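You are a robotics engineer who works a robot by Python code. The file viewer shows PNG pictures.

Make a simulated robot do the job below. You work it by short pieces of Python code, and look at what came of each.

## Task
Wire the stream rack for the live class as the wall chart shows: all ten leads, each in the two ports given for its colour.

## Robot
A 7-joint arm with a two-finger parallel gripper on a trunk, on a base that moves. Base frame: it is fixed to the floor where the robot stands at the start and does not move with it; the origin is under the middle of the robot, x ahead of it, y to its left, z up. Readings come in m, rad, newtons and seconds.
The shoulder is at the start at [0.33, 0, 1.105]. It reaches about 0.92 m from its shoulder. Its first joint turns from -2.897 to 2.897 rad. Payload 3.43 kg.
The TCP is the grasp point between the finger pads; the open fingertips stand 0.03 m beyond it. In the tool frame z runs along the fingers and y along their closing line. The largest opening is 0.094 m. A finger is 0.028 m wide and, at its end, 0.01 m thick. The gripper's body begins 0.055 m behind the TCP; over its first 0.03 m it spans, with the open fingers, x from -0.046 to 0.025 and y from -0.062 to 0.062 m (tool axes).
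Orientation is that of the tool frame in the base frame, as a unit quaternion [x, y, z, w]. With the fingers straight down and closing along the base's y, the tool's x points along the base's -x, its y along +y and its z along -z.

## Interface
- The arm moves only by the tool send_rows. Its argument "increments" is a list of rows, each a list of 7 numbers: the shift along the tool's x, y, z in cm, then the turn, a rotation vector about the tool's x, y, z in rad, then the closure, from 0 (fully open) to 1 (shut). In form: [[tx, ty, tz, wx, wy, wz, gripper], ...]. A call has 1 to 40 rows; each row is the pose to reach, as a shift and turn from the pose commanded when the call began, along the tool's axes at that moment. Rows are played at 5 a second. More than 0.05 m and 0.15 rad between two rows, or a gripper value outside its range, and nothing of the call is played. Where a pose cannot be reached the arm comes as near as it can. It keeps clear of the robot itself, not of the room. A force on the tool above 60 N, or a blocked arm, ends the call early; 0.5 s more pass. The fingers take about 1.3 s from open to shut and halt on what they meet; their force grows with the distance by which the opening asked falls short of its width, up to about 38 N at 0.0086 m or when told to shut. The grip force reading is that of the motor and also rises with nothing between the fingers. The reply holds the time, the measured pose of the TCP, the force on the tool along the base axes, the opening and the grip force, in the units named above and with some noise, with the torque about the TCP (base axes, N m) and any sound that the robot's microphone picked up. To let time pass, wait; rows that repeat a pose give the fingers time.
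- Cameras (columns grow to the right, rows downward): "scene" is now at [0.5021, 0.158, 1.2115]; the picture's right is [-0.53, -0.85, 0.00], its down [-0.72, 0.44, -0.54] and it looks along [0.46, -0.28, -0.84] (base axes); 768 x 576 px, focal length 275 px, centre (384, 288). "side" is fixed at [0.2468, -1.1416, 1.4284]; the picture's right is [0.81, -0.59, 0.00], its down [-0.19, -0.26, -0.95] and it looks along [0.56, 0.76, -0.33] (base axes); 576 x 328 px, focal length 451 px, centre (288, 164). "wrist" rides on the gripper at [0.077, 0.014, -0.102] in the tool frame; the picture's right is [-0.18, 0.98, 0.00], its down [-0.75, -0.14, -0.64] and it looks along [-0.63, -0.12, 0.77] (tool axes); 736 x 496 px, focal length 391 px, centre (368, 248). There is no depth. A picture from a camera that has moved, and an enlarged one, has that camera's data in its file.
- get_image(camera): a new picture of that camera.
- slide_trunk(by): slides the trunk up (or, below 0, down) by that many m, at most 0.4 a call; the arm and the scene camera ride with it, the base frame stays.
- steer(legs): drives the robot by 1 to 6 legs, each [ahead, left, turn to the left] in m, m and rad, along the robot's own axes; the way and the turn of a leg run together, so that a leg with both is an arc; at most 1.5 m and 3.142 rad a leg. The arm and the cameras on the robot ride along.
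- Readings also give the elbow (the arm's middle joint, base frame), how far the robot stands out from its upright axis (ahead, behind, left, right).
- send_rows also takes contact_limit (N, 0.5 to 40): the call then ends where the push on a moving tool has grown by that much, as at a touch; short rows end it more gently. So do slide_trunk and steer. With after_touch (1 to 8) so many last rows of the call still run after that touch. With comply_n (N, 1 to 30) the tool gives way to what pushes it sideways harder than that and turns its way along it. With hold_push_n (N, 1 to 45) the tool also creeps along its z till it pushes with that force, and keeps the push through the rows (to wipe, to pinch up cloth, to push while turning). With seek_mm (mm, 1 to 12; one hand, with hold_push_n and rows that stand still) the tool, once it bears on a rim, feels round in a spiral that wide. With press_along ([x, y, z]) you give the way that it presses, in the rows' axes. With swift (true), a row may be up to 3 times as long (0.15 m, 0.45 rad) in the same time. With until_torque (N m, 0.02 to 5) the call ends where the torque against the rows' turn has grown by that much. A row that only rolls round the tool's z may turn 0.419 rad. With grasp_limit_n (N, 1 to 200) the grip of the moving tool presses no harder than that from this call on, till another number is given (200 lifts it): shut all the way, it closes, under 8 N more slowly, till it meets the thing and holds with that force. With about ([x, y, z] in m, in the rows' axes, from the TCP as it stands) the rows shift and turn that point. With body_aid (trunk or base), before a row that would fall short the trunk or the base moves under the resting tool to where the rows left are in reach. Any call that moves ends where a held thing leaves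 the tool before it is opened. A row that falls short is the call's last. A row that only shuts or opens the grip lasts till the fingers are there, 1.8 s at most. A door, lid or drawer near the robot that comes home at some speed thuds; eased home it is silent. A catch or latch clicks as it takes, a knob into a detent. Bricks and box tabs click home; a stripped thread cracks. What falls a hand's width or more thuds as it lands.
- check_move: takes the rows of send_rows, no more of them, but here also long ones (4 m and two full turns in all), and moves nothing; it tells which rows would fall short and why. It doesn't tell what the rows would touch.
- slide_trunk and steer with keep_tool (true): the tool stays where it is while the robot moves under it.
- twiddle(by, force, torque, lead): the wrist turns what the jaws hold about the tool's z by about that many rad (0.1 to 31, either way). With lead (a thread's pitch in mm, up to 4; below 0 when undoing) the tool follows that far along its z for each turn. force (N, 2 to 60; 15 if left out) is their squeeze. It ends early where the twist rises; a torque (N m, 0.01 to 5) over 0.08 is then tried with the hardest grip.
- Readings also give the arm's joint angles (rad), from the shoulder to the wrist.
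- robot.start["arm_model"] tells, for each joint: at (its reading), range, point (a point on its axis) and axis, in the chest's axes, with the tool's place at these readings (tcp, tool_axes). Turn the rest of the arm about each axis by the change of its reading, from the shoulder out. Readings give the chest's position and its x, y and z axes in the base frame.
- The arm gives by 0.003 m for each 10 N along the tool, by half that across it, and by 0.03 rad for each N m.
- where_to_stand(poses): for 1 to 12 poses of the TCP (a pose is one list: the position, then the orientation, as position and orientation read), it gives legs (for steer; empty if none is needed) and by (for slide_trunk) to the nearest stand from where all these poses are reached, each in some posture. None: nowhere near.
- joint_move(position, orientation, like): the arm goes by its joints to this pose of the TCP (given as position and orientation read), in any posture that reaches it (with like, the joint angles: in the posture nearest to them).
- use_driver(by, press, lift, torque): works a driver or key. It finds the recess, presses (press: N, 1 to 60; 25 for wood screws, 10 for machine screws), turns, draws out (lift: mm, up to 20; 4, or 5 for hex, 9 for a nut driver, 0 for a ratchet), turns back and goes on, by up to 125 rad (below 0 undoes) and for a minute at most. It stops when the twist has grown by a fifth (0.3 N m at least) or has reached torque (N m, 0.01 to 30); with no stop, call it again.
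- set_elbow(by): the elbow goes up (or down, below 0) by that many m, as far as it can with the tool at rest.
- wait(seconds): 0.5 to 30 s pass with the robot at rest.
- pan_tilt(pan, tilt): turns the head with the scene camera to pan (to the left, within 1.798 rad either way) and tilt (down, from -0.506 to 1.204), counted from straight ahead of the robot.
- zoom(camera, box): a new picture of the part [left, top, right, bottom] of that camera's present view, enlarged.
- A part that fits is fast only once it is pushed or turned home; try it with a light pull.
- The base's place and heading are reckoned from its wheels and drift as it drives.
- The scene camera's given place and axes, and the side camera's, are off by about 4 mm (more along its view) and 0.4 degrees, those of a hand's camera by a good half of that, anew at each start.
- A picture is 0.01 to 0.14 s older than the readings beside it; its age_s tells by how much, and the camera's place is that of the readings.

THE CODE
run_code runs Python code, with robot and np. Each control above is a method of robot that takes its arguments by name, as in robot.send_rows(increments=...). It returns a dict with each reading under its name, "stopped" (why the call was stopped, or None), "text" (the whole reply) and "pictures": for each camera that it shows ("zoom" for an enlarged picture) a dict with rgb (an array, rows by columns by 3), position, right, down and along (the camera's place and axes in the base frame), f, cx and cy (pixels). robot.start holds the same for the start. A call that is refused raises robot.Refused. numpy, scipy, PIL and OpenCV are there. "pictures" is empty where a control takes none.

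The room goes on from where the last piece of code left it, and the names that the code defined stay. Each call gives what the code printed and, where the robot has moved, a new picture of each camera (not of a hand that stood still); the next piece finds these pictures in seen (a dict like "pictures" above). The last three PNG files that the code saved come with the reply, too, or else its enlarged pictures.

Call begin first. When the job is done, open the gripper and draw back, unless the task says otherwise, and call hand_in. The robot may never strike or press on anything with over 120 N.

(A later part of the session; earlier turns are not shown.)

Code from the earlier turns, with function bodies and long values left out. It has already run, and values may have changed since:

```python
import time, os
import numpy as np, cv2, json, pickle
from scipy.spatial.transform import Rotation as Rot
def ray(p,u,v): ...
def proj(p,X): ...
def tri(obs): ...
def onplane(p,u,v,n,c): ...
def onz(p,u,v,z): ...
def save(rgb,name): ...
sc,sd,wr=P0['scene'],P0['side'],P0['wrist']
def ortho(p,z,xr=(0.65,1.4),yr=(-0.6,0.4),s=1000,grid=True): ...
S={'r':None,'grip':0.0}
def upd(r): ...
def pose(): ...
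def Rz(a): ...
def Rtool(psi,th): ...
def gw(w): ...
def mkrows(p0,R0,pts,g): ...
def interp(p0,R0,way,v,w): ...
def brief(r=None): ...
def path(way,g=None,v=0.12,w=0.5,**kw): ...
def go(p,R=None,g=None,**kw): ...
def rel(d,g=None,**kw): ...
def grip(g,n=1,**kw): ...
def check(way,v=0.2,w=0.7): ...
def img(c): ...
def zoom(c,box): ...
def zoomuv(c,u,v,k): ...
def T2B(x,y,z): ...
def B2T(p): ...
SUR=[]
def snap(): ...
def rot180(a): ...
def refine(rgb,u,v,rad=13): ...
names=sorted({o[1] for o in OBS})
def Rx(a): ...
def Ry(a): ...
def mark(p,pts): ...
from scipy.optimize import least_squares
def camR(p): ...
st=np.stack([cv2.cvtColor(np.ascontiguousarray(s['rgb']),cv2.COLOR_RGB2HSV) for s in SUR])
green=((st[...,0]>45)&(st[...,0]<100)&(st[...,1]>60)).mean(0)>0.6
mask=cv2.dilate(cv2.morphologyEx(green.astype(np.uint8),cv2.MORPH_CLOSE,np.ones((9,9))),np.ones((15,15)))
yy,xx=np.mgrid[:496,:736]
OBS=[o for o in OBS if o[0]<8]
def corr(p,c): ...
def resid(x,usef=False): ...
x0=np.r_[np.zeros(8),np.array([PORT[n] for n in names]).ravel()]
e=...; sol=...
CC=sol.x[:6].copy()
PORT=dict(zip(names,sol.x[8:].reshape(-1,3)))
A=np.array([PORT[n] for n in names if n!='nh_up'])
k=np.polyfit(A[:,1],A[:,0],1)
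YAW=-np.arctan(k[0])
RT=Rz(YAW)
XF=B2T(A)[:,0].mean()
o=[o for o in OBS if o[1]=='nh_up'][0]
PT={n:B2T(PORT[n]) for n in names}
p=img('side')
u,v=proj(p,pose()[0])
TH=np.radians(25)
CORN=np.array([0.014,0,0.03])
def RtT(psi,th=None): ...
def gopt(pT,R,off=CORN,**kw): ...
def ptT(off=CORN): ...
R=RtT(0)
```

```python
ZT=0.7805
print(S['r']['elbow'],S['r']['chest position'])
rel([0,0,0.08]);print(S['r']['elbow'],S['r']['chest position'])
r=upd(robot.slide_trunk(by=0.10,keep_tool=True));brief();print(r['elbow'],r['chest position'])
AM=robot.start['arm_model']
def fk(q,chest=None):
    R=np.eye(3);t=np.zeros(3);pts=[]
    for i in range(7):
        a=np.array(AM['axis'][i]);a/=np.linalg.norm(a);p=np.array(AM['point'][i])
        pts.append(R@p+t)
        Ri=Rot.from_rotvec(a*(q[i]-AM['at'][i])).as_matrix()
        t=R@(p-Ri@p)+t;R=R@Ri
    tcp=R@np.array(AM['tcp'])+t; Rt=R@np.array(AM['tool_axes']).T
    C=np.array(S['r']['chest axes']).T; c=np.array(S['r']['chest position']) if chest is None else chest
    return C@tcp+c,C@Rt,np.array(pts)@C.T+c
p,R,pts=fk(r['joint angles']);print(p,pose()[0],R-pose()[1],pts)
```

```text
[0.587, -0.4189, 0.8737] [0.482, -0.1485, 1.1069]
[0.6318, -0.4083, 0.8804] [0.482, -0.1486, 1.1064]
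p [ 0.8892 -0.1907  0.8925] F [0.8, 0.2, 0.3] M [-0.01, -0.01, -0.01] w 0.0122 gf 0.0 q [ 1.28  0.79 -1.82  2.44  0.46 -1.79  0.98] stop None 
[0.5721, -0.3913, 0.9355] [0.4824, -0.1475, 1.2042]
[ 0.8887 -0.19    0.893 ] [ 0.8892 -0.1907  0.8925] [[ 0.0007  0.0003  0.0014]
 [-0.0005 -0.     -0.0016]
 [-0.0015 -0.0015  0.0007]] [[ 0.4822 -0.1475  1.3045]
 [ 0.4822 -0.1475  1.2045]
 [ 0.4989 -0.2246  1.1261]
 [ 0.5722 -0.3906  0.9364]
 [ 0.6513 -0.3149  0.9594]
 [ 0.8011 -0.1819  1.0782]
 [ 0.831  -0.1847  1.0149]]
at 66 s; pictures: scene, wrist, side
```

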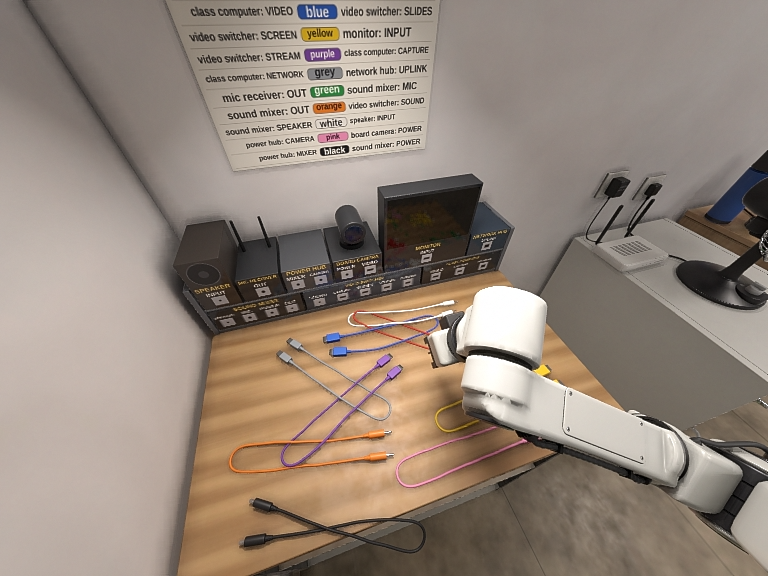

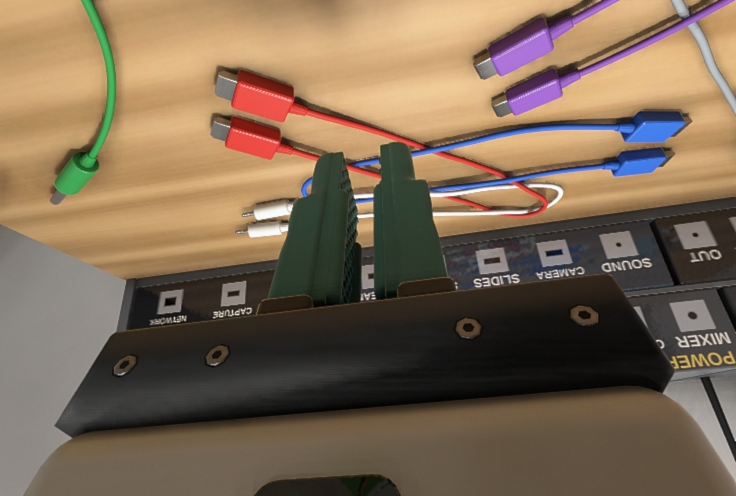

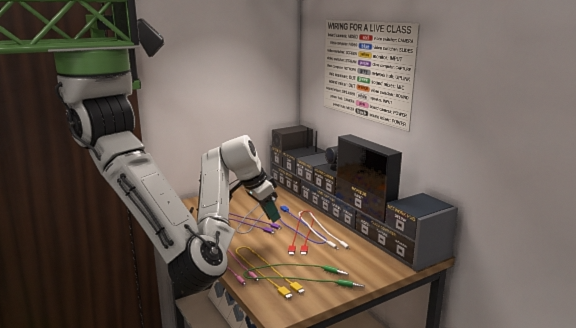

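```python
rel([0,0,0.05],g=0)
r=upd(robot.set_elbow(by=0.2));brief();print(r['elbow'])
def W(p): return corr(p,CC)
def orthoT(p,cx,cy,z,half=0.05,s=5000,psi=0.0,hy=None,grid=0.01):
    # top view in the table frame, 'up' = direction psi
    hy=hy or half
    a=np.arange(half,-half,-1/s)-0.5/s; b=np.arange(hy,-hy,-1/s)-0.5/s
    A,B=np.meshgrid(a,b,indexing='ij')
    X=cx+A*np.cos(psi)-B*np.sin(psi); Y=cy+A*np.sin(psi)+B*np.cos(psi)
    P=np.stack([X,Y,np.full_like(X,z)],-1)@RT.T
    uv=proj(p,P).astype(np.float32)
    im=cv2.remap(np.ascontiguousarray(p['rgb']),uv[...,0]-0.5,uv[...,1]-0.5,cv2.INTER_CUBIC)
    if grid:
        ov=im.copy()
        o=(cx,cy) if psi==0 else (0,0)
        for x in np.arange(np.ceil((o[0]-half)/grid)*grid,o[0]+half,grid):
            r=int(round((o[0]+half-x)*s)); cv2.line(ov,(0,r),(im.shape[1],r),(0,255,255),1); cv2.putText(im,'%d'%round(x*1000),(2,r-2),0,0.4,(0,0,0),1);cv2.putText(ov,'%d'%round(x*1000),(2,r-2),0,0.4,(0,0,0),1)
        for y in np.arange(np.ceil((o[1]-hy)/grid)*grid,o[1]+hy,grid):
            c=int(round((o[1]+hy-y)*s)); cv2.line(ov,(c,0),(c,im.shape[0]),(0,255,255),1); cv2.putText(im,'%d'%round(y*1000),(c+2,12),0,0.4,(0,0,0),1);cv2.putText(ov,'%d'%round(y*1000),(c+2,12),0,0.4,(0,0,0),1)
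        im=cv2.addWeighted(im,0.7,ov,0.3,0)
    return im
def zoomat(c,X,k,base=None):
    p=base or img(c)
    u,v=proj(W(p) if c=='wrist' else p,X); z=zoomuv(c,u,v,k)
    return W(z) if c=='wrist' else z
def topview(x,y,psi=0.0,h=0.12,th=-0.25,k=3):
    R=RtT(psi,th); X=T2B(x,y,ZT)
    # put the spot on the camera ray through pixel (368,110)
    camT=np.array([0.077,0.014,-0.102]); d=np.array([-0.63,-0.12,0.77])-0.35*np.array([-0.75,-0.14,-0.64]); d=R@d
    t=(h+0.10)/-d[2]
    p=X-d*t-R@camT
    r=go(p,R,g=0); 
    print('tcp',B2T(r['position']),'elbow',r['elbow'],'q',np.round(r['joint angles'],2),r['stopped'])
    return zoomat('wrist',X,k)
for nm,b in dict(white=(1.05,-0.30),red=(0.945,-0.25),blue=(1.055,0),grey=(1.08,0.09),purple=(0.96,-0.11),green=(0.95,-0.43),yellow=(0.81,-0.40),pink=(0.75,-0.29),orange=(0.82,-0.03),black=(0.79,0.18)).items(): print(nm,B2T([*b,0]))
z=topview(1.073,-0.205);save(orthoT(z,1.073,-0.205,ZT+0.006,0.05,8000),'a.png')
z=topview(0.963,-0.165);save(orthoT(z,0.963,-0.165,ZT+0.008,0.05,8000),'b.png')
```

```text
p [ 0.8878 -0.1921  0.9433] F [-0.2, 0.9, 0.0] M [0.01, -0.01, 0.01] w 0.094 gf 0.1 q [ 1.13  1.55 -1.99  2.53  0.75 -1.33  1.56] stop None 
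[0.6439, -0.4854, 1.1858]
white [ 1.0726 -0.205   0.    ]
red [ 0.9636 -0.1646  0.    ]
blue [1.0508 0.0943 0.    ]
grey [1.0676 0.1861 0.    ]
purple [ 0.966  -0.0238  0.    ]
green [ 0.9846 -0.3434  0.    ]
yellow [ 0.8425 -0.326   0.    ]
pink [ 0.7729 -0.2218  0.    ]
orange [0.8194 0.0434 0.    ]
black [0.7708 0.2499 0.    ]
tcp [ 1.0685 -0.1918  0.8964] elbow [0.7667, -0.3856, 1.1902] q [ 0.71  1.52 -1.82  1.38  1.69 -1.47  0.65] stopped in row 10: the arm was blocked (hand on something outside); the commanded pose is now the measured one
tcp [ 0.988  -0.1644  0.8823] elbow [0.7358, -0.4186, 1.1847] q [ 0.84  1.5  -1.86  1.72  1.65 -1.45  0.88] None
at 74 s; hardest press of base, trunk or arm so far: 33 N; pictures: scene, wrist, side, a.png, b.png
```

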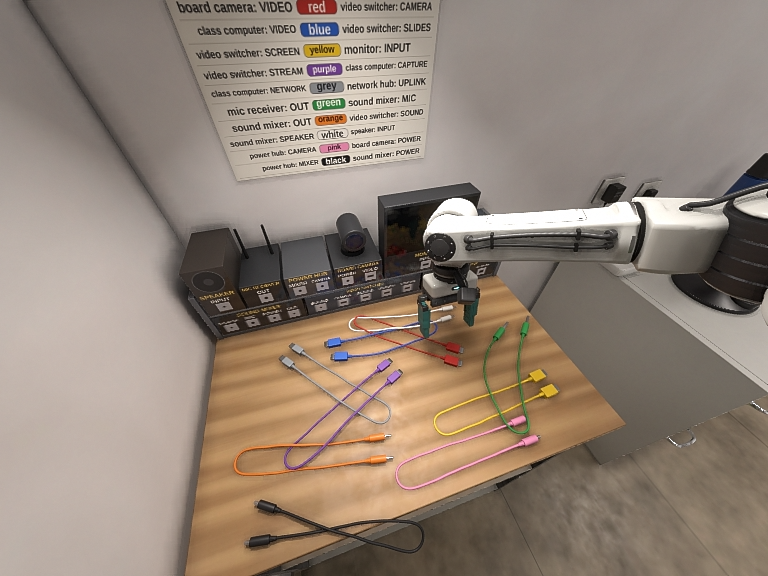

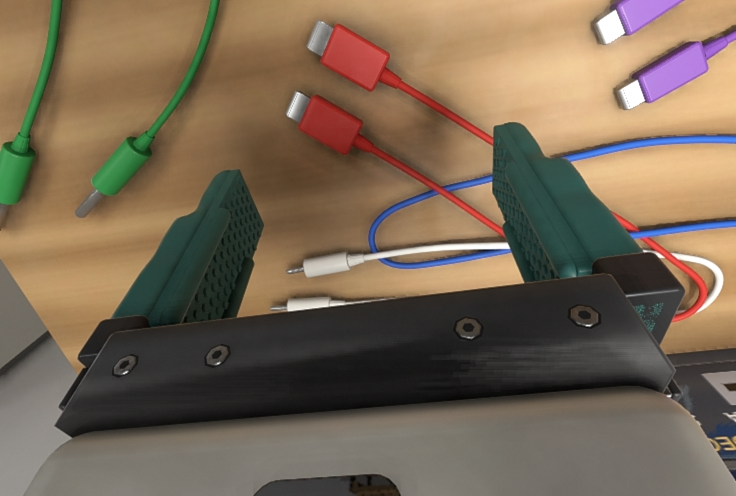

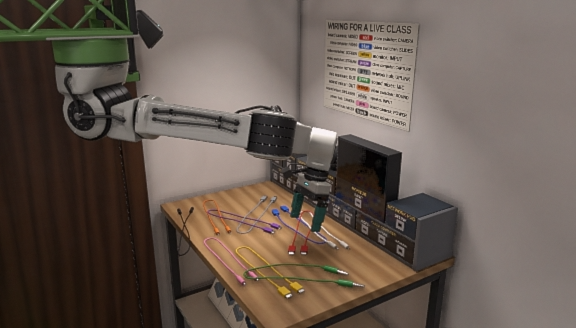

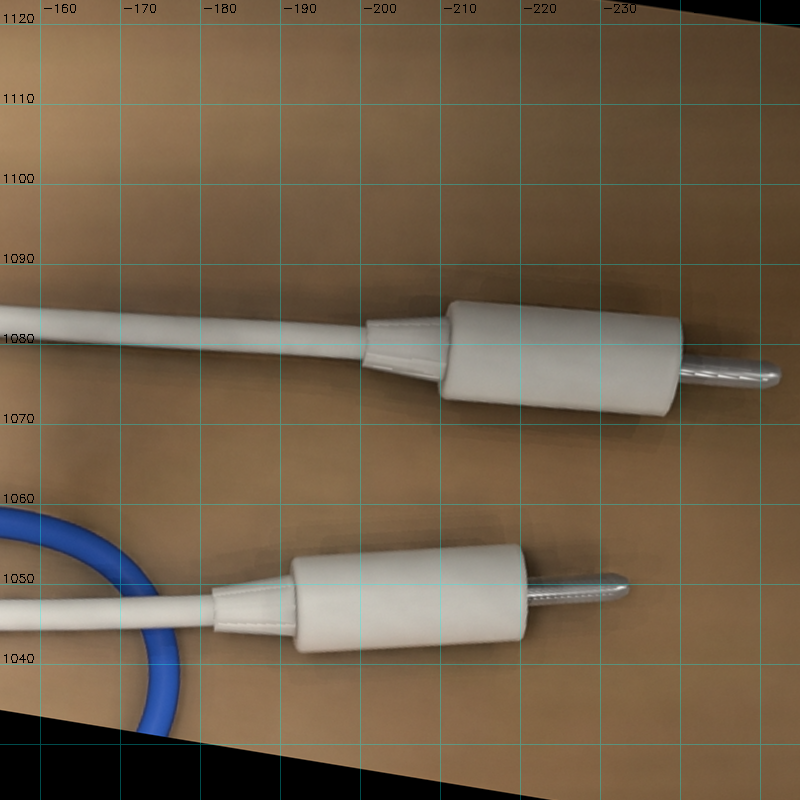

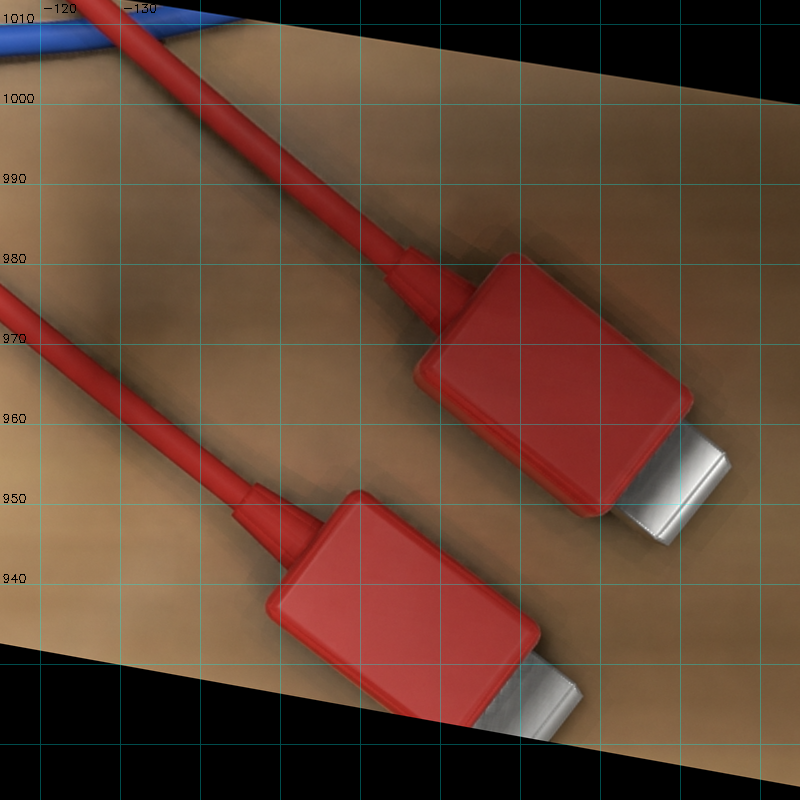

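```python
r=go(T2B(0.93,-0.25,1.0),RtT(0,0.2)); brief()
s1=img('side'); c1=img('scene')
save(np.vstack([cv2.resize(np.ascontiguousarray(p['rgb'][110:290,250:470]),None,fx=3,fy=3,interpolation=cv2.INTER_CUBIC) for p in (sd,s1)]),'a.png')
z3=zoom('scene',[100,130,340,400]); save(z3['rgb'],'b.png')
z4=zoom('side',[220,90,360,200]); save(z4['rgb'],'c.png')
```

```text
p [ 0.9035 -0.3334  0.9981] F [-0.4, 0.3, 0.0] M [0.01, 0.0, -0.01] w 0.094 gf 0.0 q [ 1.34  1.67 -1.75  2.28  1.36 -1.26  0.99] stop None joints allow a turn about the tool's z of: [2.094, -4.014] | hardest press of base, trunk or arm so far: 33 N | stops so far: 1
at 76 s; hardest press of base, trunk or arm so far: 33 N; pictures: scene, wrist, side, a.png, b.png, c.png
```

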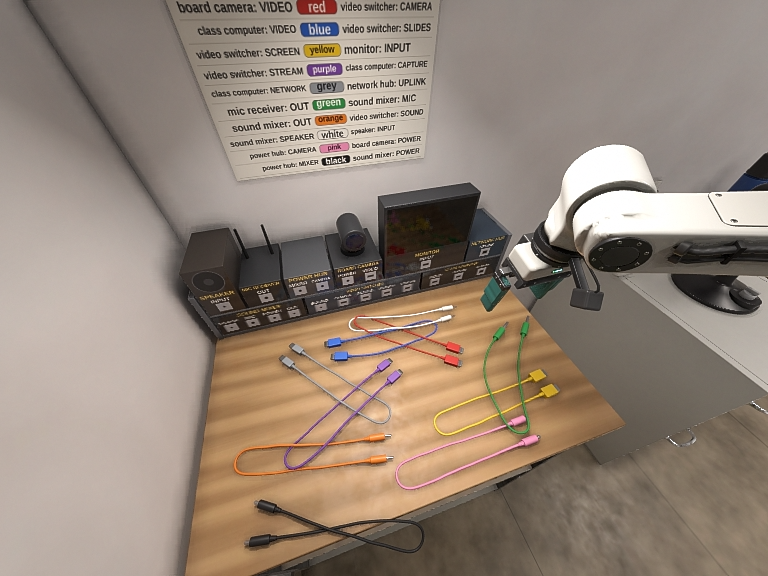

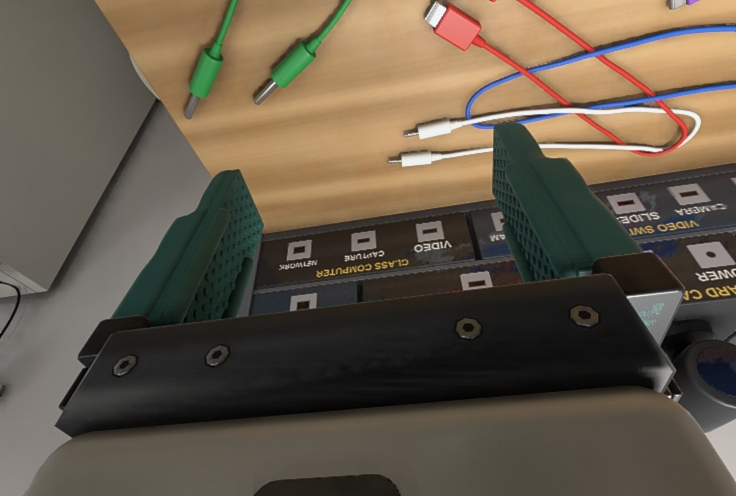

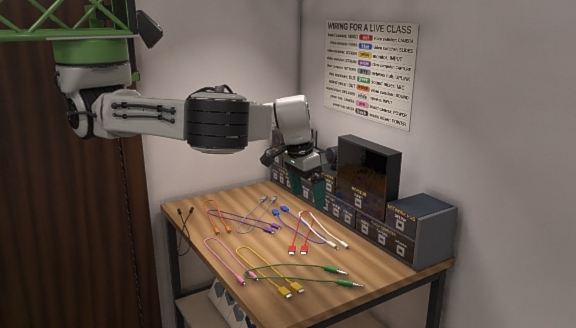

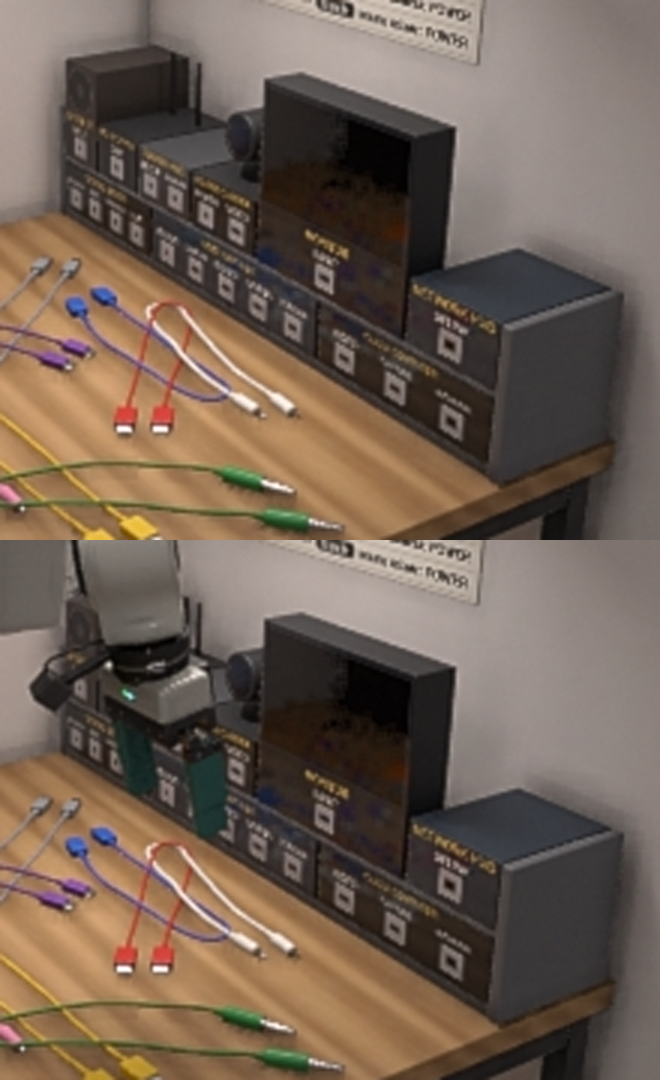

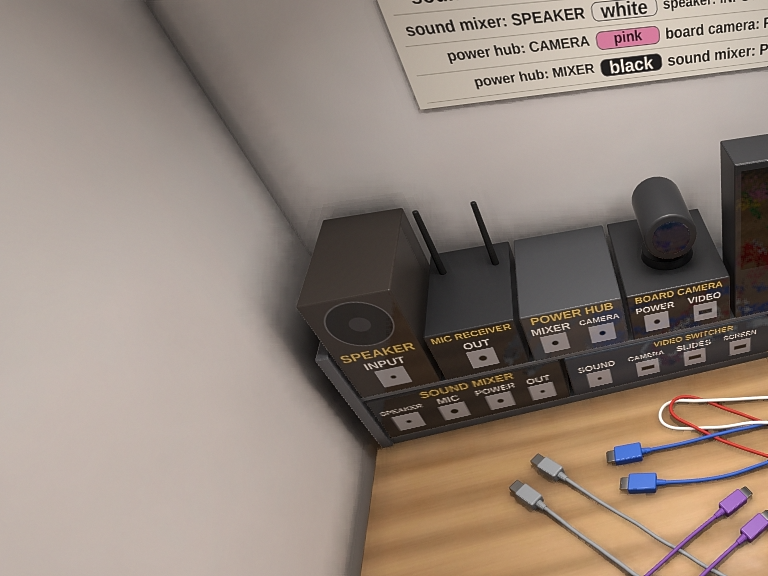

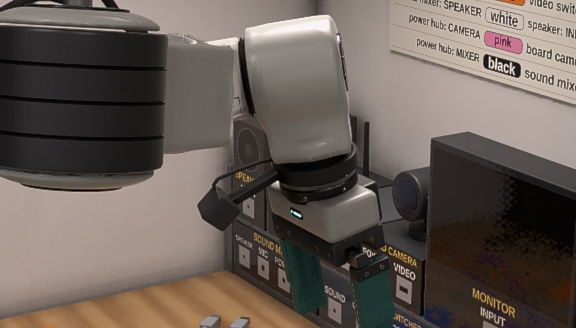

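```python
for n,(u,v) in dict(spk_in=(393,376),mx_spk=(409,421),mx_out=(542,390),bc_vid=(706,311)).items():
    print(n,B2T(onplane(z3,u,v,RT[:,0],XF)),PT[n])
print('chart BL',[B2T(tri([(z3,420,110),(sd,323.5,107)])[0])],tri([(z3,420,110),(sd,323.5,107)])[1])
xb=B2T(tri([(z3,420,110),(sd,323.5,107)])[0])[0]
print('corner',[B2T(onplane(z3,u,v,RT[:,0],xb)) for u,v in [(148,3),(225,125),(290,222)]])
print('corner from side',[B2T(onplane(sd,u,v,RT[:,0],xb)) for u,v in [(299.5,30),(299.5,100)]])
print('table left',[B2T(onz(z3,u,v,ZT)) for u,v in [(379,447),(362,570)]],B2T(onz(c1,190,570,ZT)))
print('monitor',[B2T(onplane(c1,u,v,RT[:,0],XF)) for u,v in [(381,203),(480,191)]])
print('spk top',B2T(onplane(z3,298,305,RT[:,0],XF)))
print('table front right',B2T(onz(c1,625,426,ZT)),'front',B2T(onz(c1,300,568,ZT)))
print(tri([(c1,100,125),(sd,299.5,30)]))
```

```text
spk_in [1.1534 0.2924 0.8898] [1.1529 0.2919 0.8849]
mx_spk [1.1534 0.3042 0.8171] [1.153  0.304  0.8123]
mx_out [1.1534 0.1595 0.8208] [1.1529 0.1586 0.813 ]
bc_vid [ 1.1534 -0.0379  0.8928] [ 1.1535 -0.0391  0.8855]
chart BL [array([1.2974, 0.2034, 1.0916])] [0.002 0.002]
corner [array([1.2974, 0.3645, 1.2005]), array([1.2974, 0.366 , 1.101 ]), array([1.2974, 0.3643, 0.9961])]
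corner from side [array([1.2974, 0.3712, 1.3527]), array([1.2974, 0.3671, 1.0884])]
table left [array([1.1569, 0.35  , 0.7805]), array([1.0094, 0.3488, 0.7805])] [0.746  0.3407 0.7805]
monitor [array([ 1.1534, -0.0647,  1.0795]), array([ 1.1534, -0.2824,  1.0734])]
spk top [1.1534 0.3283 0.9976]
table front right [ 0.7212 -0.4285  0.7805] front [0.7032 0.1888 0.7805]
(array([1.2708, 0.2162, 1.2906]), array([0.0678, 0.0678]))
at 76 s; hardest press of base, trunk or arm so far: 33 N; pictures: none, as the robot has not moved
```

```python
lib = r'''
YW=0.363
def handpts(w):
    P=[]
    for sx in(-.046,.025):
        for sy in(-.063,.063):
            for z in(-.055,-.085,-.12): P.append((sx,sy,z,0))
    for sy in(-1,1):
        for sx in(-.014,.014):
            P.append((sx,sy*(w/2+.017),-.04,0)); P.append((sx,sy*(w/2+.017),0.0,0))
    P+= [(.09,.016,-.113,.03),(0,0,-.145,.048),(0,0,-.205,.062)]
    F=[(sx,sy*(w/2+d),.03,0) for sx in(-.014,.014) for sy in(-1,1) for d in(0,.01)]
    return np.array(P),np.array(F)
def clearance(p,R,w):
    P,F=handpts(w);out=[]
    for Q in (P,F):
        X=B2T(p+Q[:,:3]@R.T);r=Q[:,3]
        rack=np.maximum(XF-X[:,0],X[:,2]-1.09)-r
        out.append(np.array([rack.min(),(YW-X[:,1]-r).min(),(X[:,2]-r-ZT).min()]))
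    return out
_path=globals().get('_path',path)
def path(way,g=None,v=0.12,w=0.5,fm=0.004,bm=0.004,**kw):
    p0,R0=pose();gg=S['grip'] if g is None else g
    wd=max(S['r']['gripper_width'],0.094*(1-gg))
    b0,f0=clearance(p0,R0,wd)
    for p,R in interp(p0,R0,way,0.05,0.25):
        b,f=clearance(p,R,wd)
        if (b<np.minimum(bm,b0-1e-4)).any() or (f<np.minimum(fm,f0-1e-4)).any(): raise Exception('clearance body %s finger %s at %s'%(b,f,B2T(p)))
    r=_path(way,g,v,w,**kw)
    if r['stopped'] and not any(k in kw for k in('contact_limit','hold_push_n','until_torque')):
        brief(); raise Exception('stopped')
    return r
PL={'white':dict(k='cyl',L=.029,w=.012,t=.012,tl=.013,tw=.0035,tt=.0035),
    'red':dict(k='box',L=.030,w=.020,t=.010,tl=.009,tw=.014,tt=.0045)}
def ring(x,ry,rz,k,rc=0.0015):
    if k=='cyl':
        a=np.linspace(0,2*np.pi,24,endpoint=False); return np.c_[np.full(24,x),ry*np.cos(a),rz*np.sin(a)]
    o=[]
    for i,(sy,sz) in enumerate([(1,1),(-1,1),(-1,-1),(1,-1)]):
        for a in np.linspace(0,np.pi/2,4)+i*np.pi/2: o.append((x,sy*(ry-rc)+rc*np.cos(a),sz*(rz-rc)+rc*np.sin(a)))
    return np.array(o)
def parts(m):
    k=m['k'];w,t,L=m['w']/2,m['t']/2,m['L'];e=0.0012 if k=='box' else 0.0006
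    body=np.vstack([ring(0,w-e,t-e,k,.0005),ring(-e,w,t,k),ring(-L+e,w,t,k),ring(-L,w-e,t-e,k,.0005)])
    rel_=np.vstack([ring(-L,.004,min(.004,t*.8),'cyl'),ring(-L-.01,.0027,.0027,'cyl')])
    tip=np.vstack([ring(0,m['tw']/2,m['tt']/2,k,.0004),ring(m['tl'],m['tw']/2,m['tt']/2,k,.0004)])
    return body,rel_,tip
def hull(p,X):
    return cv2.convexHull(((proj(p,X)-0.5)*16).round().astype(np.int32))
def pmask(p,Xs,shape):
    im=np.zeros(shape,np.uint8)
    for X in Xs: cv2.fillConvexPoly(im,hull(p,X),255,cv2.LINE_AA,4)
    return im.astype(np.float32)/255
def tablepose(m,x,y,psi,dz=0,pitch=0,roll=0):
    return T2B(x,y,ZT+m['t']/2+dz), RT@Rz(psi)@Ry(-pitch)@Rx(roll)
def place(m,po): return [q@po[1].T+po[0] for q in parts(m)]
def overlay(p,m,po,im=None,col=(0,255,0)):
    im=np.ascontiguousarray(p['rgb']).copy() if im is None else im
    for X in place(m,po): cv2.polylines(im,[hull(p,X)],True,col,1,cv2.LINE_AA,4)
    return im
def fgmap(p,m,po):
    rgb=cv2.GaussianBlur(np.ascontiguousarray(p['rgb']),(3,3),0).astype(np.float32)+6
    s=rgb.sum(2); f=np.stack([rgb[...,0]/s*100,rgb[...,2]/s*100,np.log(s)*2.0],-1)
    b,r,t=place(m,po);sh=s.shape
    M=pmask(p,[b],sh)>0.5; k=max(3,int(np.sqrt(M.sum())*0.12))
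    inn=cv2.erode(M.astype(np.uint8),np.ones((k,k)))>0
    A=(pmask(p,[b,r,t],sh)>0.5).astype(np.uint8)
    out=(cv2.dilate(A,np.ones((8*k,8*k)))>0)&~(cv2.dilate(A,np.ones((2*k,2*k)))>0)
    from scipy.spatial import cKDTree
    rs=np.random.RandomState(0)
    a=f[inn];a=a[rs.choice(len(a),600)];c=f[out];c=c[rs.choice(len(c),600)]
    roi=cv2.dilate(A,np.ones((8*k,8*k)))>0
    d,ix=cKDTree(np.vstack([a,c])).query(f[roi],k=25)
    o=np.zeros(sh,np.float32);o[roi]=np.clip(((ix<600).mean(1)-0.5)*4,-1,1)
    return o
from scipy.optimize import minimize
def fitplug(views,m,x0,free=(),iters=2,extra=()):
    x=np.array(list(x0)+[0]*len(extra)+[m[k] for k in free],float);ne=len(extra)
    sc_=np.array([.001,.001,.04]+[.001 if e=='dz' else .04 for e in extra]+[.001]*len(free))
    def un(x):
        mm=dict(m,**dict(zip(free,x[3+ne:]))); return mm,tablepose(mm,*x[:3],**dict(zip(extra,x[3:3+ne])))
    for it in range(iters):
        Fs=[fgmap(p,*un(x)) for p in views]
        def cost(d):
            mm,po=un(x+d*sc_);b,r,t=place(mm,po)
            return -sum((pmask(p,[b,r],F.shape)*F).sum() for p,F in zip(views,Fs))
        n=len(x);s=minimize(cost,np.zeros(n),method='Nelder-Mead',options=dict(initial_simplex=np.vstack([np.zeros(n),np.eye(n)*1.5]),xatol=0.03,fatol=3))
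        x=x+s.x*sc_
    return x,un(x)
'''
open('lib3.py','w').write(lib); exec(lib)
TH=np.radians(23); DB=0.0275
def hover(m,x,y,psi,h=0.05,g=None,back=0.0):
    a=np.array([np.cos(psi),np.sin(psi)]); c=np.array([x,y])-a*(DB+back)
    R=RtT(psi)
    gopt([*c,ZT+h],R,g=gw(0.045) if g is None else g)
    gopt([*c,ZT+h],R)
def lookplug(m,x,y,psi,k=3,**kw):
    po=tablepose(m,x,y,psi); z=zoomat('wrist',po[0]-po[1][:,0]*0.015,k)
    xx,(mm,po)=fitplug([z],m,[x,y,psi],**kw); save(rot180(overlay(z,mm,po)),'a.png'); print('plug',xx)
    return xx,z
m=PL['white']; g0=(1.0772,-0.2395,-np.pi/2-0.07)
gopt([1.0,-0.2,0.90],RtT(g0[2]));brief()
hover(m,*g0);brief()
t=time.time();xx,z=lookplug(m,*g0);print(time.time()-t)
```

```text
p [ 0.9781 -0.2906  0.9355] F [0.3, -0.6, 0.3] M [0.02, 0.01, -0.02] w 0.094 gf 0.1 q [ 0.86  1.46 -1.8   1.89  1.23 -1.75  2.71] stop None joints allow a turn about the tool's z of: [0.349, -5.76] | hardest press of base, trunk or arm so far: 33 N | stops so far: 1
p [ 1.0554 -0.3087  0.8647] F [-0.1, -0.1, 0.0] M [0.01, -0.02, -0.02] w 0.0449 gf 0.1 q [ 0.68  1.38 -1.87  1.46  1.17 -1.58  2.52] stop None joints allow a turn about the tool's z of: [1.222, -5.585] | hardest press of base, trunk or arm so far: 33 N | stops so far: 1
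plug [ 1.0793 -0.2397 -1.6565]
5.35113263130188
at 82 s; hardest press of base, trunk or arm so far: 33 N; pictures: scene, wrist, side, a.png
```

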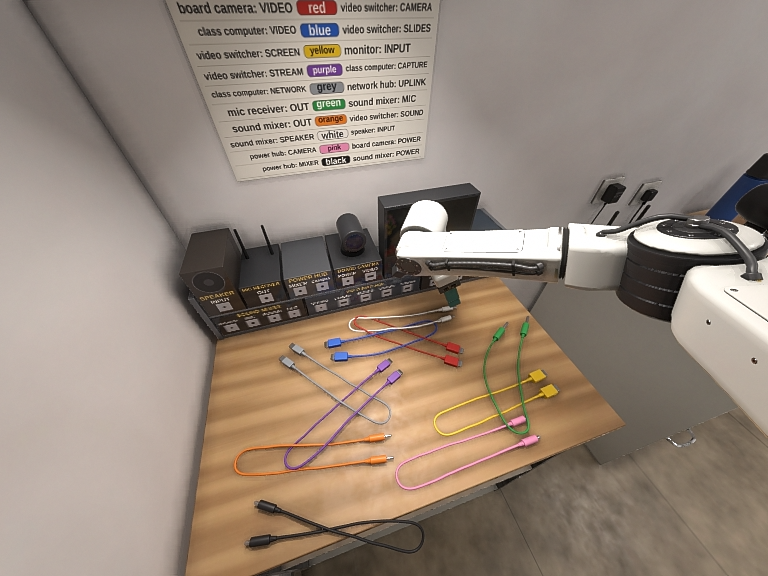

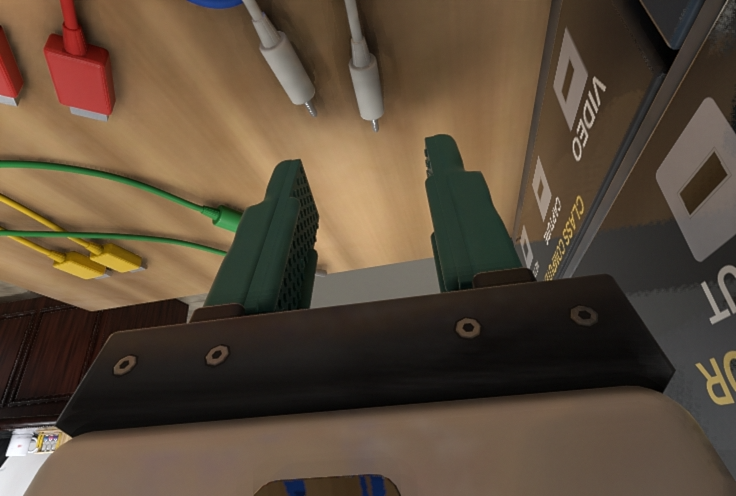

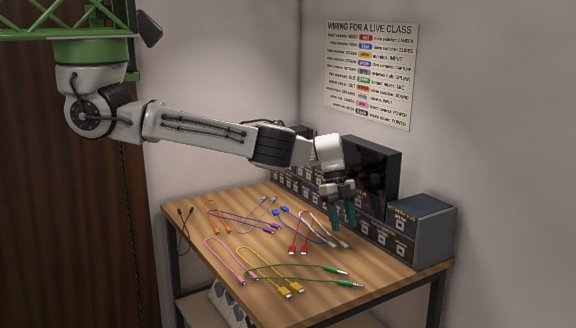

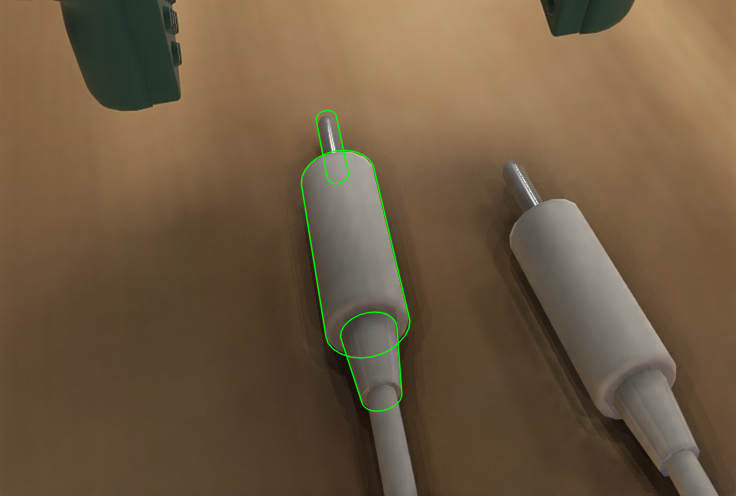

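```python
def drawfing(p,im=None):
    im=np.ascontiguousarray(p['rgb']).copy() if im is None else im
    P,R=pose();w=S['r']['gripper_width']/2
    for s in(-1,1):
        Q=np.array([(.014,s*w,-.02),(.014,s*w,.03),(-.014,s*w,.03),(-.014,s*w,-.02)])
        cv2.polylines(im,[((proj(p,P+Q@R.T)-.5)*16).round().astype(np.int32)],False,(255,0,255),1,cv2.LINE_AA,4)
    return im
zz=zoomuv('wrist',365,185,3.2)
save(rot180(drawfing(W(zz))),'a.png')
grip(gw(0.012));upd(robot.wait(seconds=0.5))
zz2=zoomuv('wrist',365,185,5)
save(rot180(drawfing(W(zz2))),'b.png');brief()
```

```text
p [ 1.0559 -0.3087  0.8648] F [-0.2, 0.4, -0.2] M [-0.01, -0.01, -0.01] w 0.012 gf 0.2 q [ 0.68  1.38 -1.87  1.46  1.17 -1.58  2.51] stop None mean force: [-0.01, 0.01, 0.36] | hardest press of base, trunk or arm so far: 33 N | stops so far: 1
at 84 s; hardest press of base, trunk or arm so far: 33 N; pictures: scene, wrist, side, a.png, b.png
```

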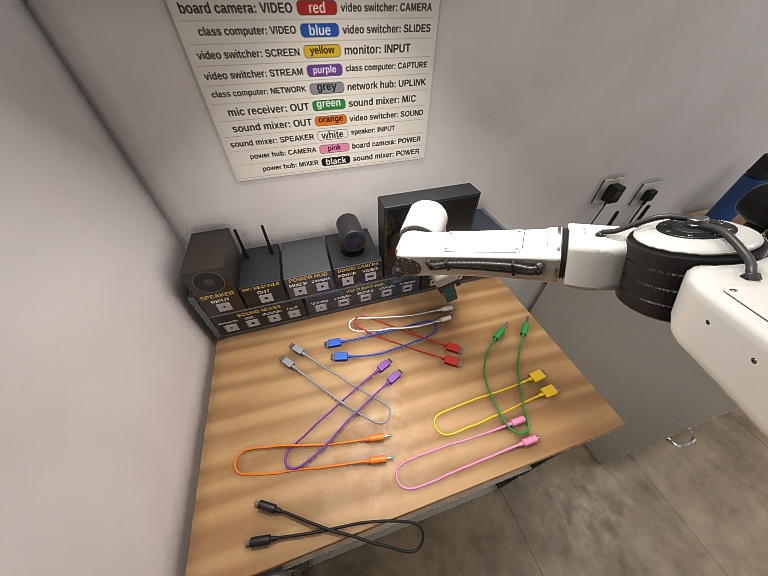

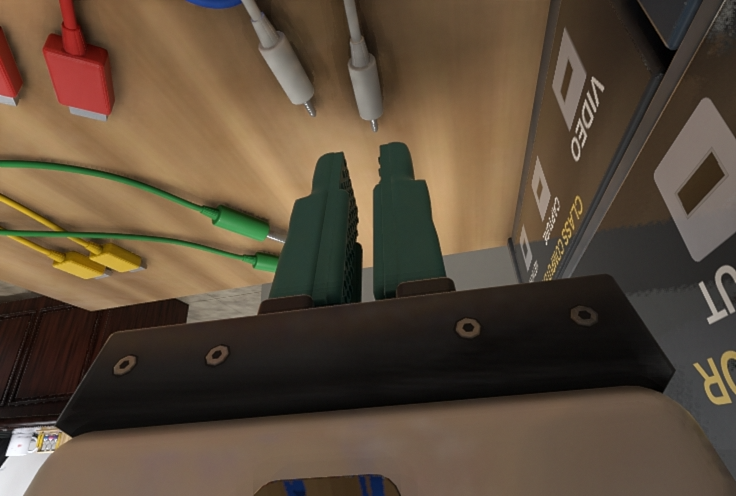

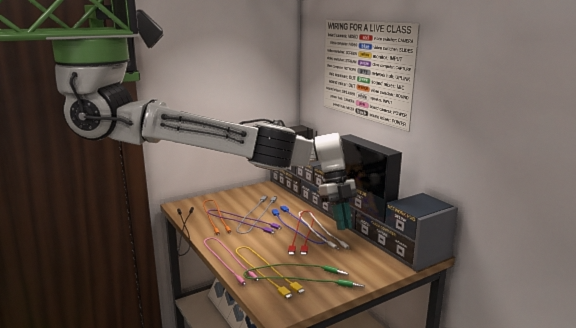

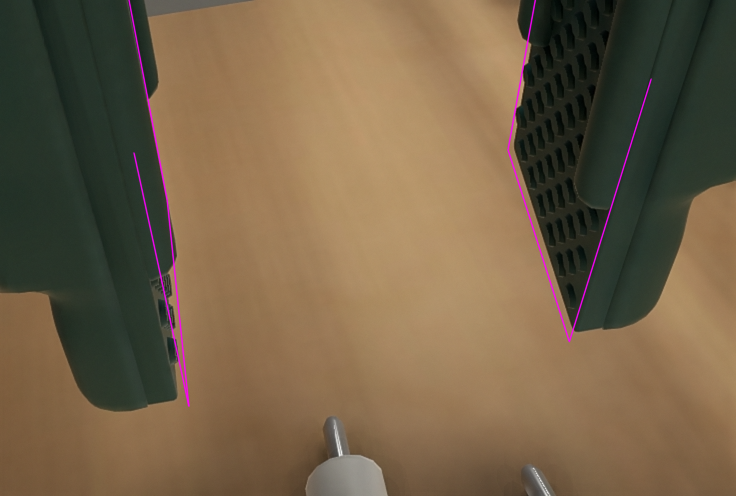

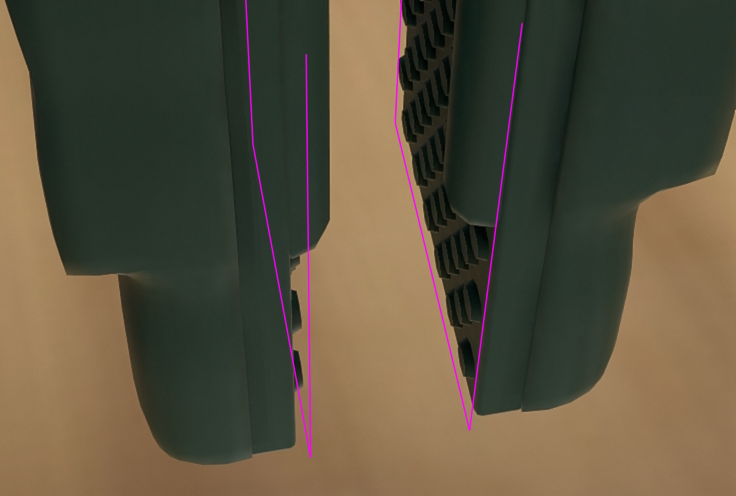

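```python
lib=r'''
def fine(pT,R,off=CORN,n=2,tol=0.0003,v=0.03,**kw):
    for i in range(n):
        r=gopt(pT,R,off,v=v,**kw)
        if np.linalg.norm(ptT(off)-pT)<tol: break
    return r
def descend(m,x,y,psi,op=0.007,db=None,th=None):
    a=np.array([np.cos(psi),np.sin(psi)]); c=np.array([x,y])-a*(DB if db is None else db); R=RtT(psi,th)
    g=gw(m['w']+op)
    gopt([*c,ZT+0.02],R,g=g,v=0.08)
    fine([*c,ZT+0.016],R)
    r=gopt([*c,ZT+0.004],R,v=0.02,contact_limit=4,fm=-1)
    if r['stopped']: brief(); print(ptT()); raise Exception('early touch')
    r=gopt([*c,ZT-0.004],R,v=0.005,contact_limit=2,fm=-1)
    print('touch',ptT()-[*c,ZT],r['contact_force'],bool(r['stopped']))
    return r
def closeon(m,x,y,psi):
    global HP
    zc=ptT()[2]
    rel([0,0,0.0006],fm=-1)
    r=grip(1.0,3);brief()
    p,R=pose(); po=tablepose(m,x,y,psi,dz=zc-ZT)
    o=R.T@(po[0]-p); o[1]=0
    Rp=R.T@Rz(np.arctan2(-R[0,1],R[1,1]))
    HP=[o,Rp]; print('in hand',o,'corner above touch',ptT()[2]-zc)
def held():
    p,R=pose(); return p+R@HP[0],R@HP[1]
'''
open('lib4.py','w').write(lib); exec(lib)
descend(m,*xx)
closeon(m,*xx)
z=zoomat('wrist',held()[0]-held()[1][:,0]*0.015,4); save(rot180(overlay(z,m,held())),'a.png')
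rel([0,0,0.02],v=0.04);brief()
z=zoomat('wrist',held()[0]-held()[1][:,0]*0.015,4); save(rot180(overlay(z,m,held())),'b.png')
z=zoomat('side',held()[0],8); save(overlay(z,m,held()),'c.png')
```

```text
Traceback (most recent call last):
  File "code21", line 31, in <module>
    descend(m,*xx)
    ~~~~~~~^^^^^^^
  File "code14", line 6, in gopt
    return go(T2B(*pT)-R@off,R,**kw)
Exception: clearance body [0.0036 0.4211 0.0554] finger [0.0529 0.5736 0.0278] at [ 1.081  -0.2134  0.8414]
at 84 s; hardest press of base, trunk or arm so far: 33 N; pictures: none, as the robot has not moved
```

```python
def reyaw(xx,psi2,d=0.022):
    a=np.array([np.cos(xx[2]),np.sin(xx[2])]);b=np.array([np.cos(psi2),np.sin(psi2)])
    return np.r_[xx[:2]-a*d+b*d,psi2]
x2=reyaw(xx,-1.585)
descend(m,*x2)
closeon(m,*x2)
z=zoomat('wrist',held()[0]-held()[1][:,0]*0.015,4); save(rot180(overlay(z,m,held())),'a.png')
rel([-0.005,0,0.02],v=0.04);brief()
z=zoomat('wrist',held()[0]-held()[1][:,0]*0.015,4); save(rot180(overlay(z,m,held())),'b.png')
z=zoomat('side',held()[0],8); save(overlay(z,m,held()),'c.png')
```

```text
touch [-0.0003  0.0012  0.    ] [-0.4, -0.5, 1.3] True
p [ 1.0598 -0.3082  0.8132] F [0.0, 0.6, 1.5] M [0.0, -0.02, -0.02] w 0.0102 gf 37.9 q [ 0.65  1.32 -1.92  1.37  1.1  -1.49  2.46] stop None mean force: [-0.07, -0.09, 0.12] | joints allow a turn about the tool's z of: [1.222, -5.585] | hardest press of base, trunk or arm so far: 33 N | stops so far: 1
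in hand [-0.015   0.      0.0353] corner above touch -0.00040144990956847426
p [ 1.0529 -0.308   0.834 ] F [-0.3, 0.5, -0.5] M [0.03, -0.02, 0.01] w 0.0102 gf 38.1 q [ 0.69  1.34 -1.9   1.45  1.11 -1.53  2.48] stop None joints allow a turn about the tool's z of: [1.222, -5.585] | hardest press of base, trunk or arm so far: 33 N | stops so far: 1
at 91 s; hardest press of base, trunk or arm so far: 33 N; pictures: scene, wrist, side, a.png, b.png, c.png
```

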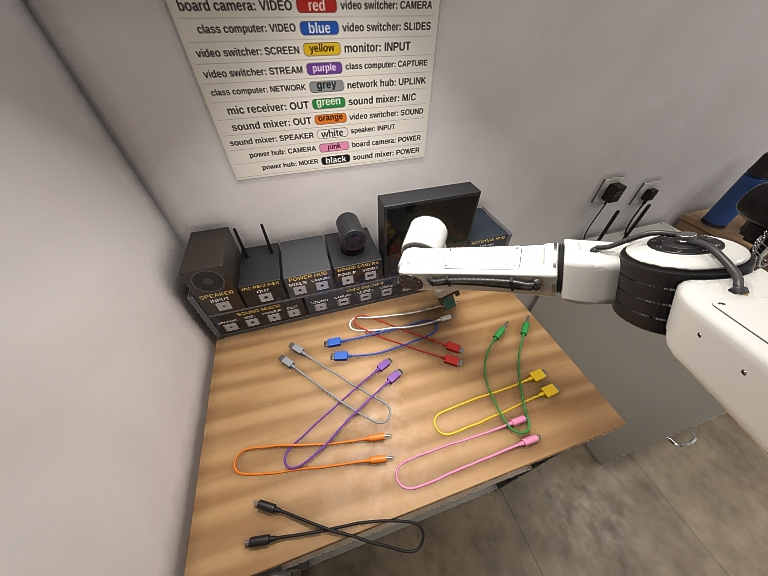

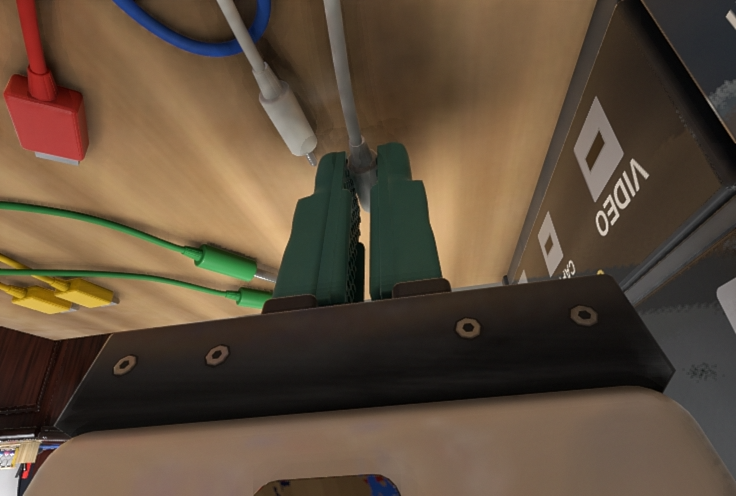

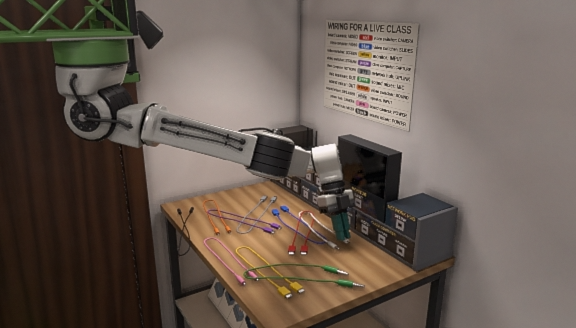

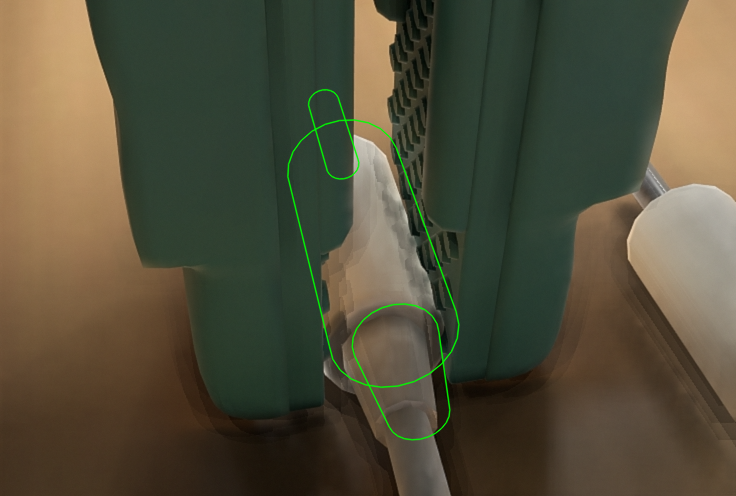

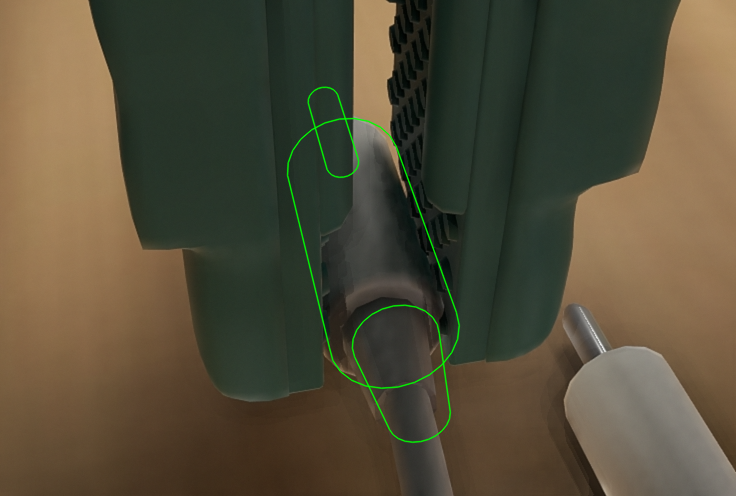

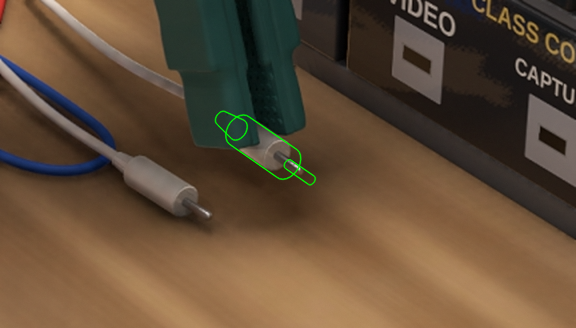

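```python
for i in range(2): upd(robot.wait(seconds=0.5)); print(ptT(),S['r']['chest position'])
R=pose()[1]
gopt([1.06,-0.37,ZT+0.035],R,v=0.08);brief();print(ptT(),S['r']['chest position'])
for i in range(3): upd(robot.wait(seconds=0.5)); print(ptT(),S['r']['chest position'])
```

```text
[ 1.0765 -0.2113  0.8008] [0.4817, -0.1476, 1.2234]
[ 1.0764 -0.2112  0.8007] [0.4817, -0.1476, 1.2234]
p [ 1.0229 -0.4645  0.8487] F [0.6, -0.3, -0.2] M [-0.02, 0.0, 0.0] w 0.0102 gf 37.7 q [ 0.92  1.38 -1.93  1.39  1.1  -1.41  2.22] stop None joints allow a turn about the tool's z of: [1.396, -5.236] | hardest press of base, trunk or arm so far: 33 N | stops so far: 1
[ 1.0605 -0.3699  0.8156] [0.483, -0.1473, 1.2247]
[ 1.0603 -0.3702  0.8158] [0.483, -0.1474, 1.2247]
[ 1.0603 -0.37    0.8158] [0.483, -0.1474, 1.2247]
[ 1.0603 -0.37    0.8158] [0.483, -0.1474, 1.2247]
at 97 s; hardest press of base, trunk or arm so far: 33 N; pictures: scene, wrist, side
```

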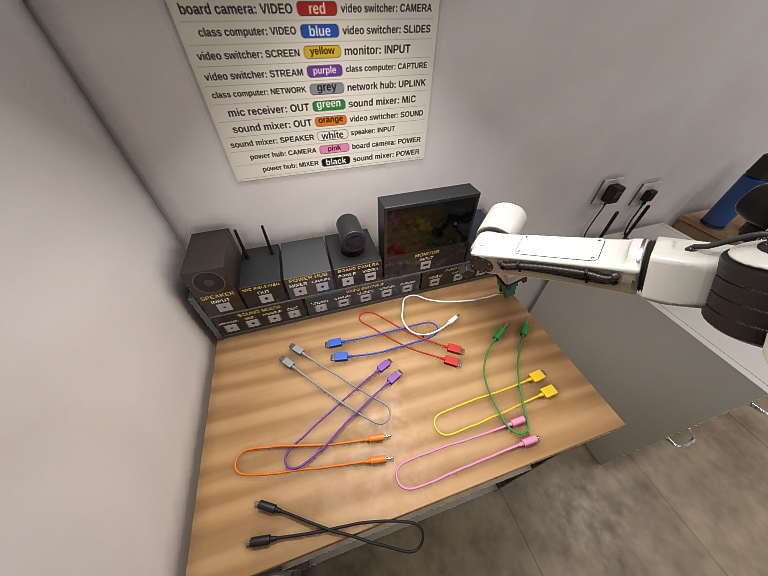

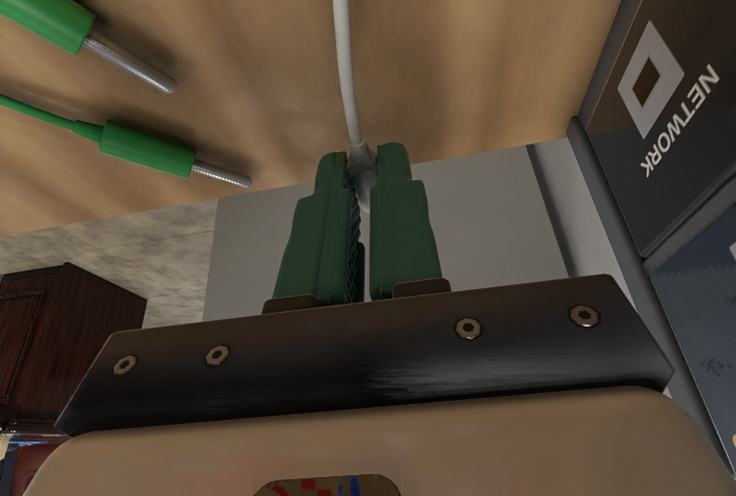

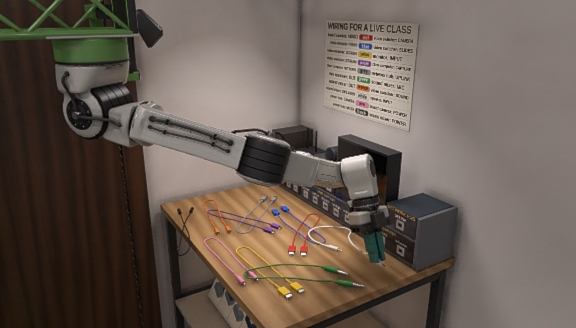

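```python
lib=r'''
def face(p,y,z,hy=0.02,hz=0.02,s=6000,x=None):
    a=np.arange(hz,-hz,-1/s)-0.5/s; b=np.arange(hy,-hy,-1/s)-0.5/s
    A,B=np.meshgrid(a,b,indexing='ij')
    P=np.stack([np.full_like(A,XF if x is None else x),y+B,z+A],-1)@RT.T
    uv=proj(p,P).astype(np.float32)
    return cv2.remap(np.ascontiguousarray(p['rgb']),uv[...,0]-0.5,uv[...,1]-0.5,cv2.INTER_CUBIC)
'''
open('lib5.py','w').write(lib); exec(lib)
order=['mx_spk','mx_mic','mx_pow','mx_out','vs_snd','vs_cam','vs_sld','vs_scr','vs_str','cc_vid','cc_cap','cc_net','spk_in','mic_out','ph_mix','ph_cam','bc_pow','bc_vid','mon_in','nh_up']
tiles=[]
for n in order:
    ii=[o[0] for o in OBS if o[1]==n]
    i=min(ii,key=lambda i:np.linalg.norm(SUR[i]['position']-PORT[n]))
    t_=face(W(SUR[i]),PT[n][1],PT[n][2]); cv2.putText(t_,n,(3,14),0,0.5,(0,255,0),1); tiles.append(t_)
save(np.vstack([np.hstack(tiles[i:i+5]) for i in range(0,20,5)]),'a.png')
```

```text
at 97 s; hardest press of base, trunk or arm so far: 33 N; pictures: a.png
```

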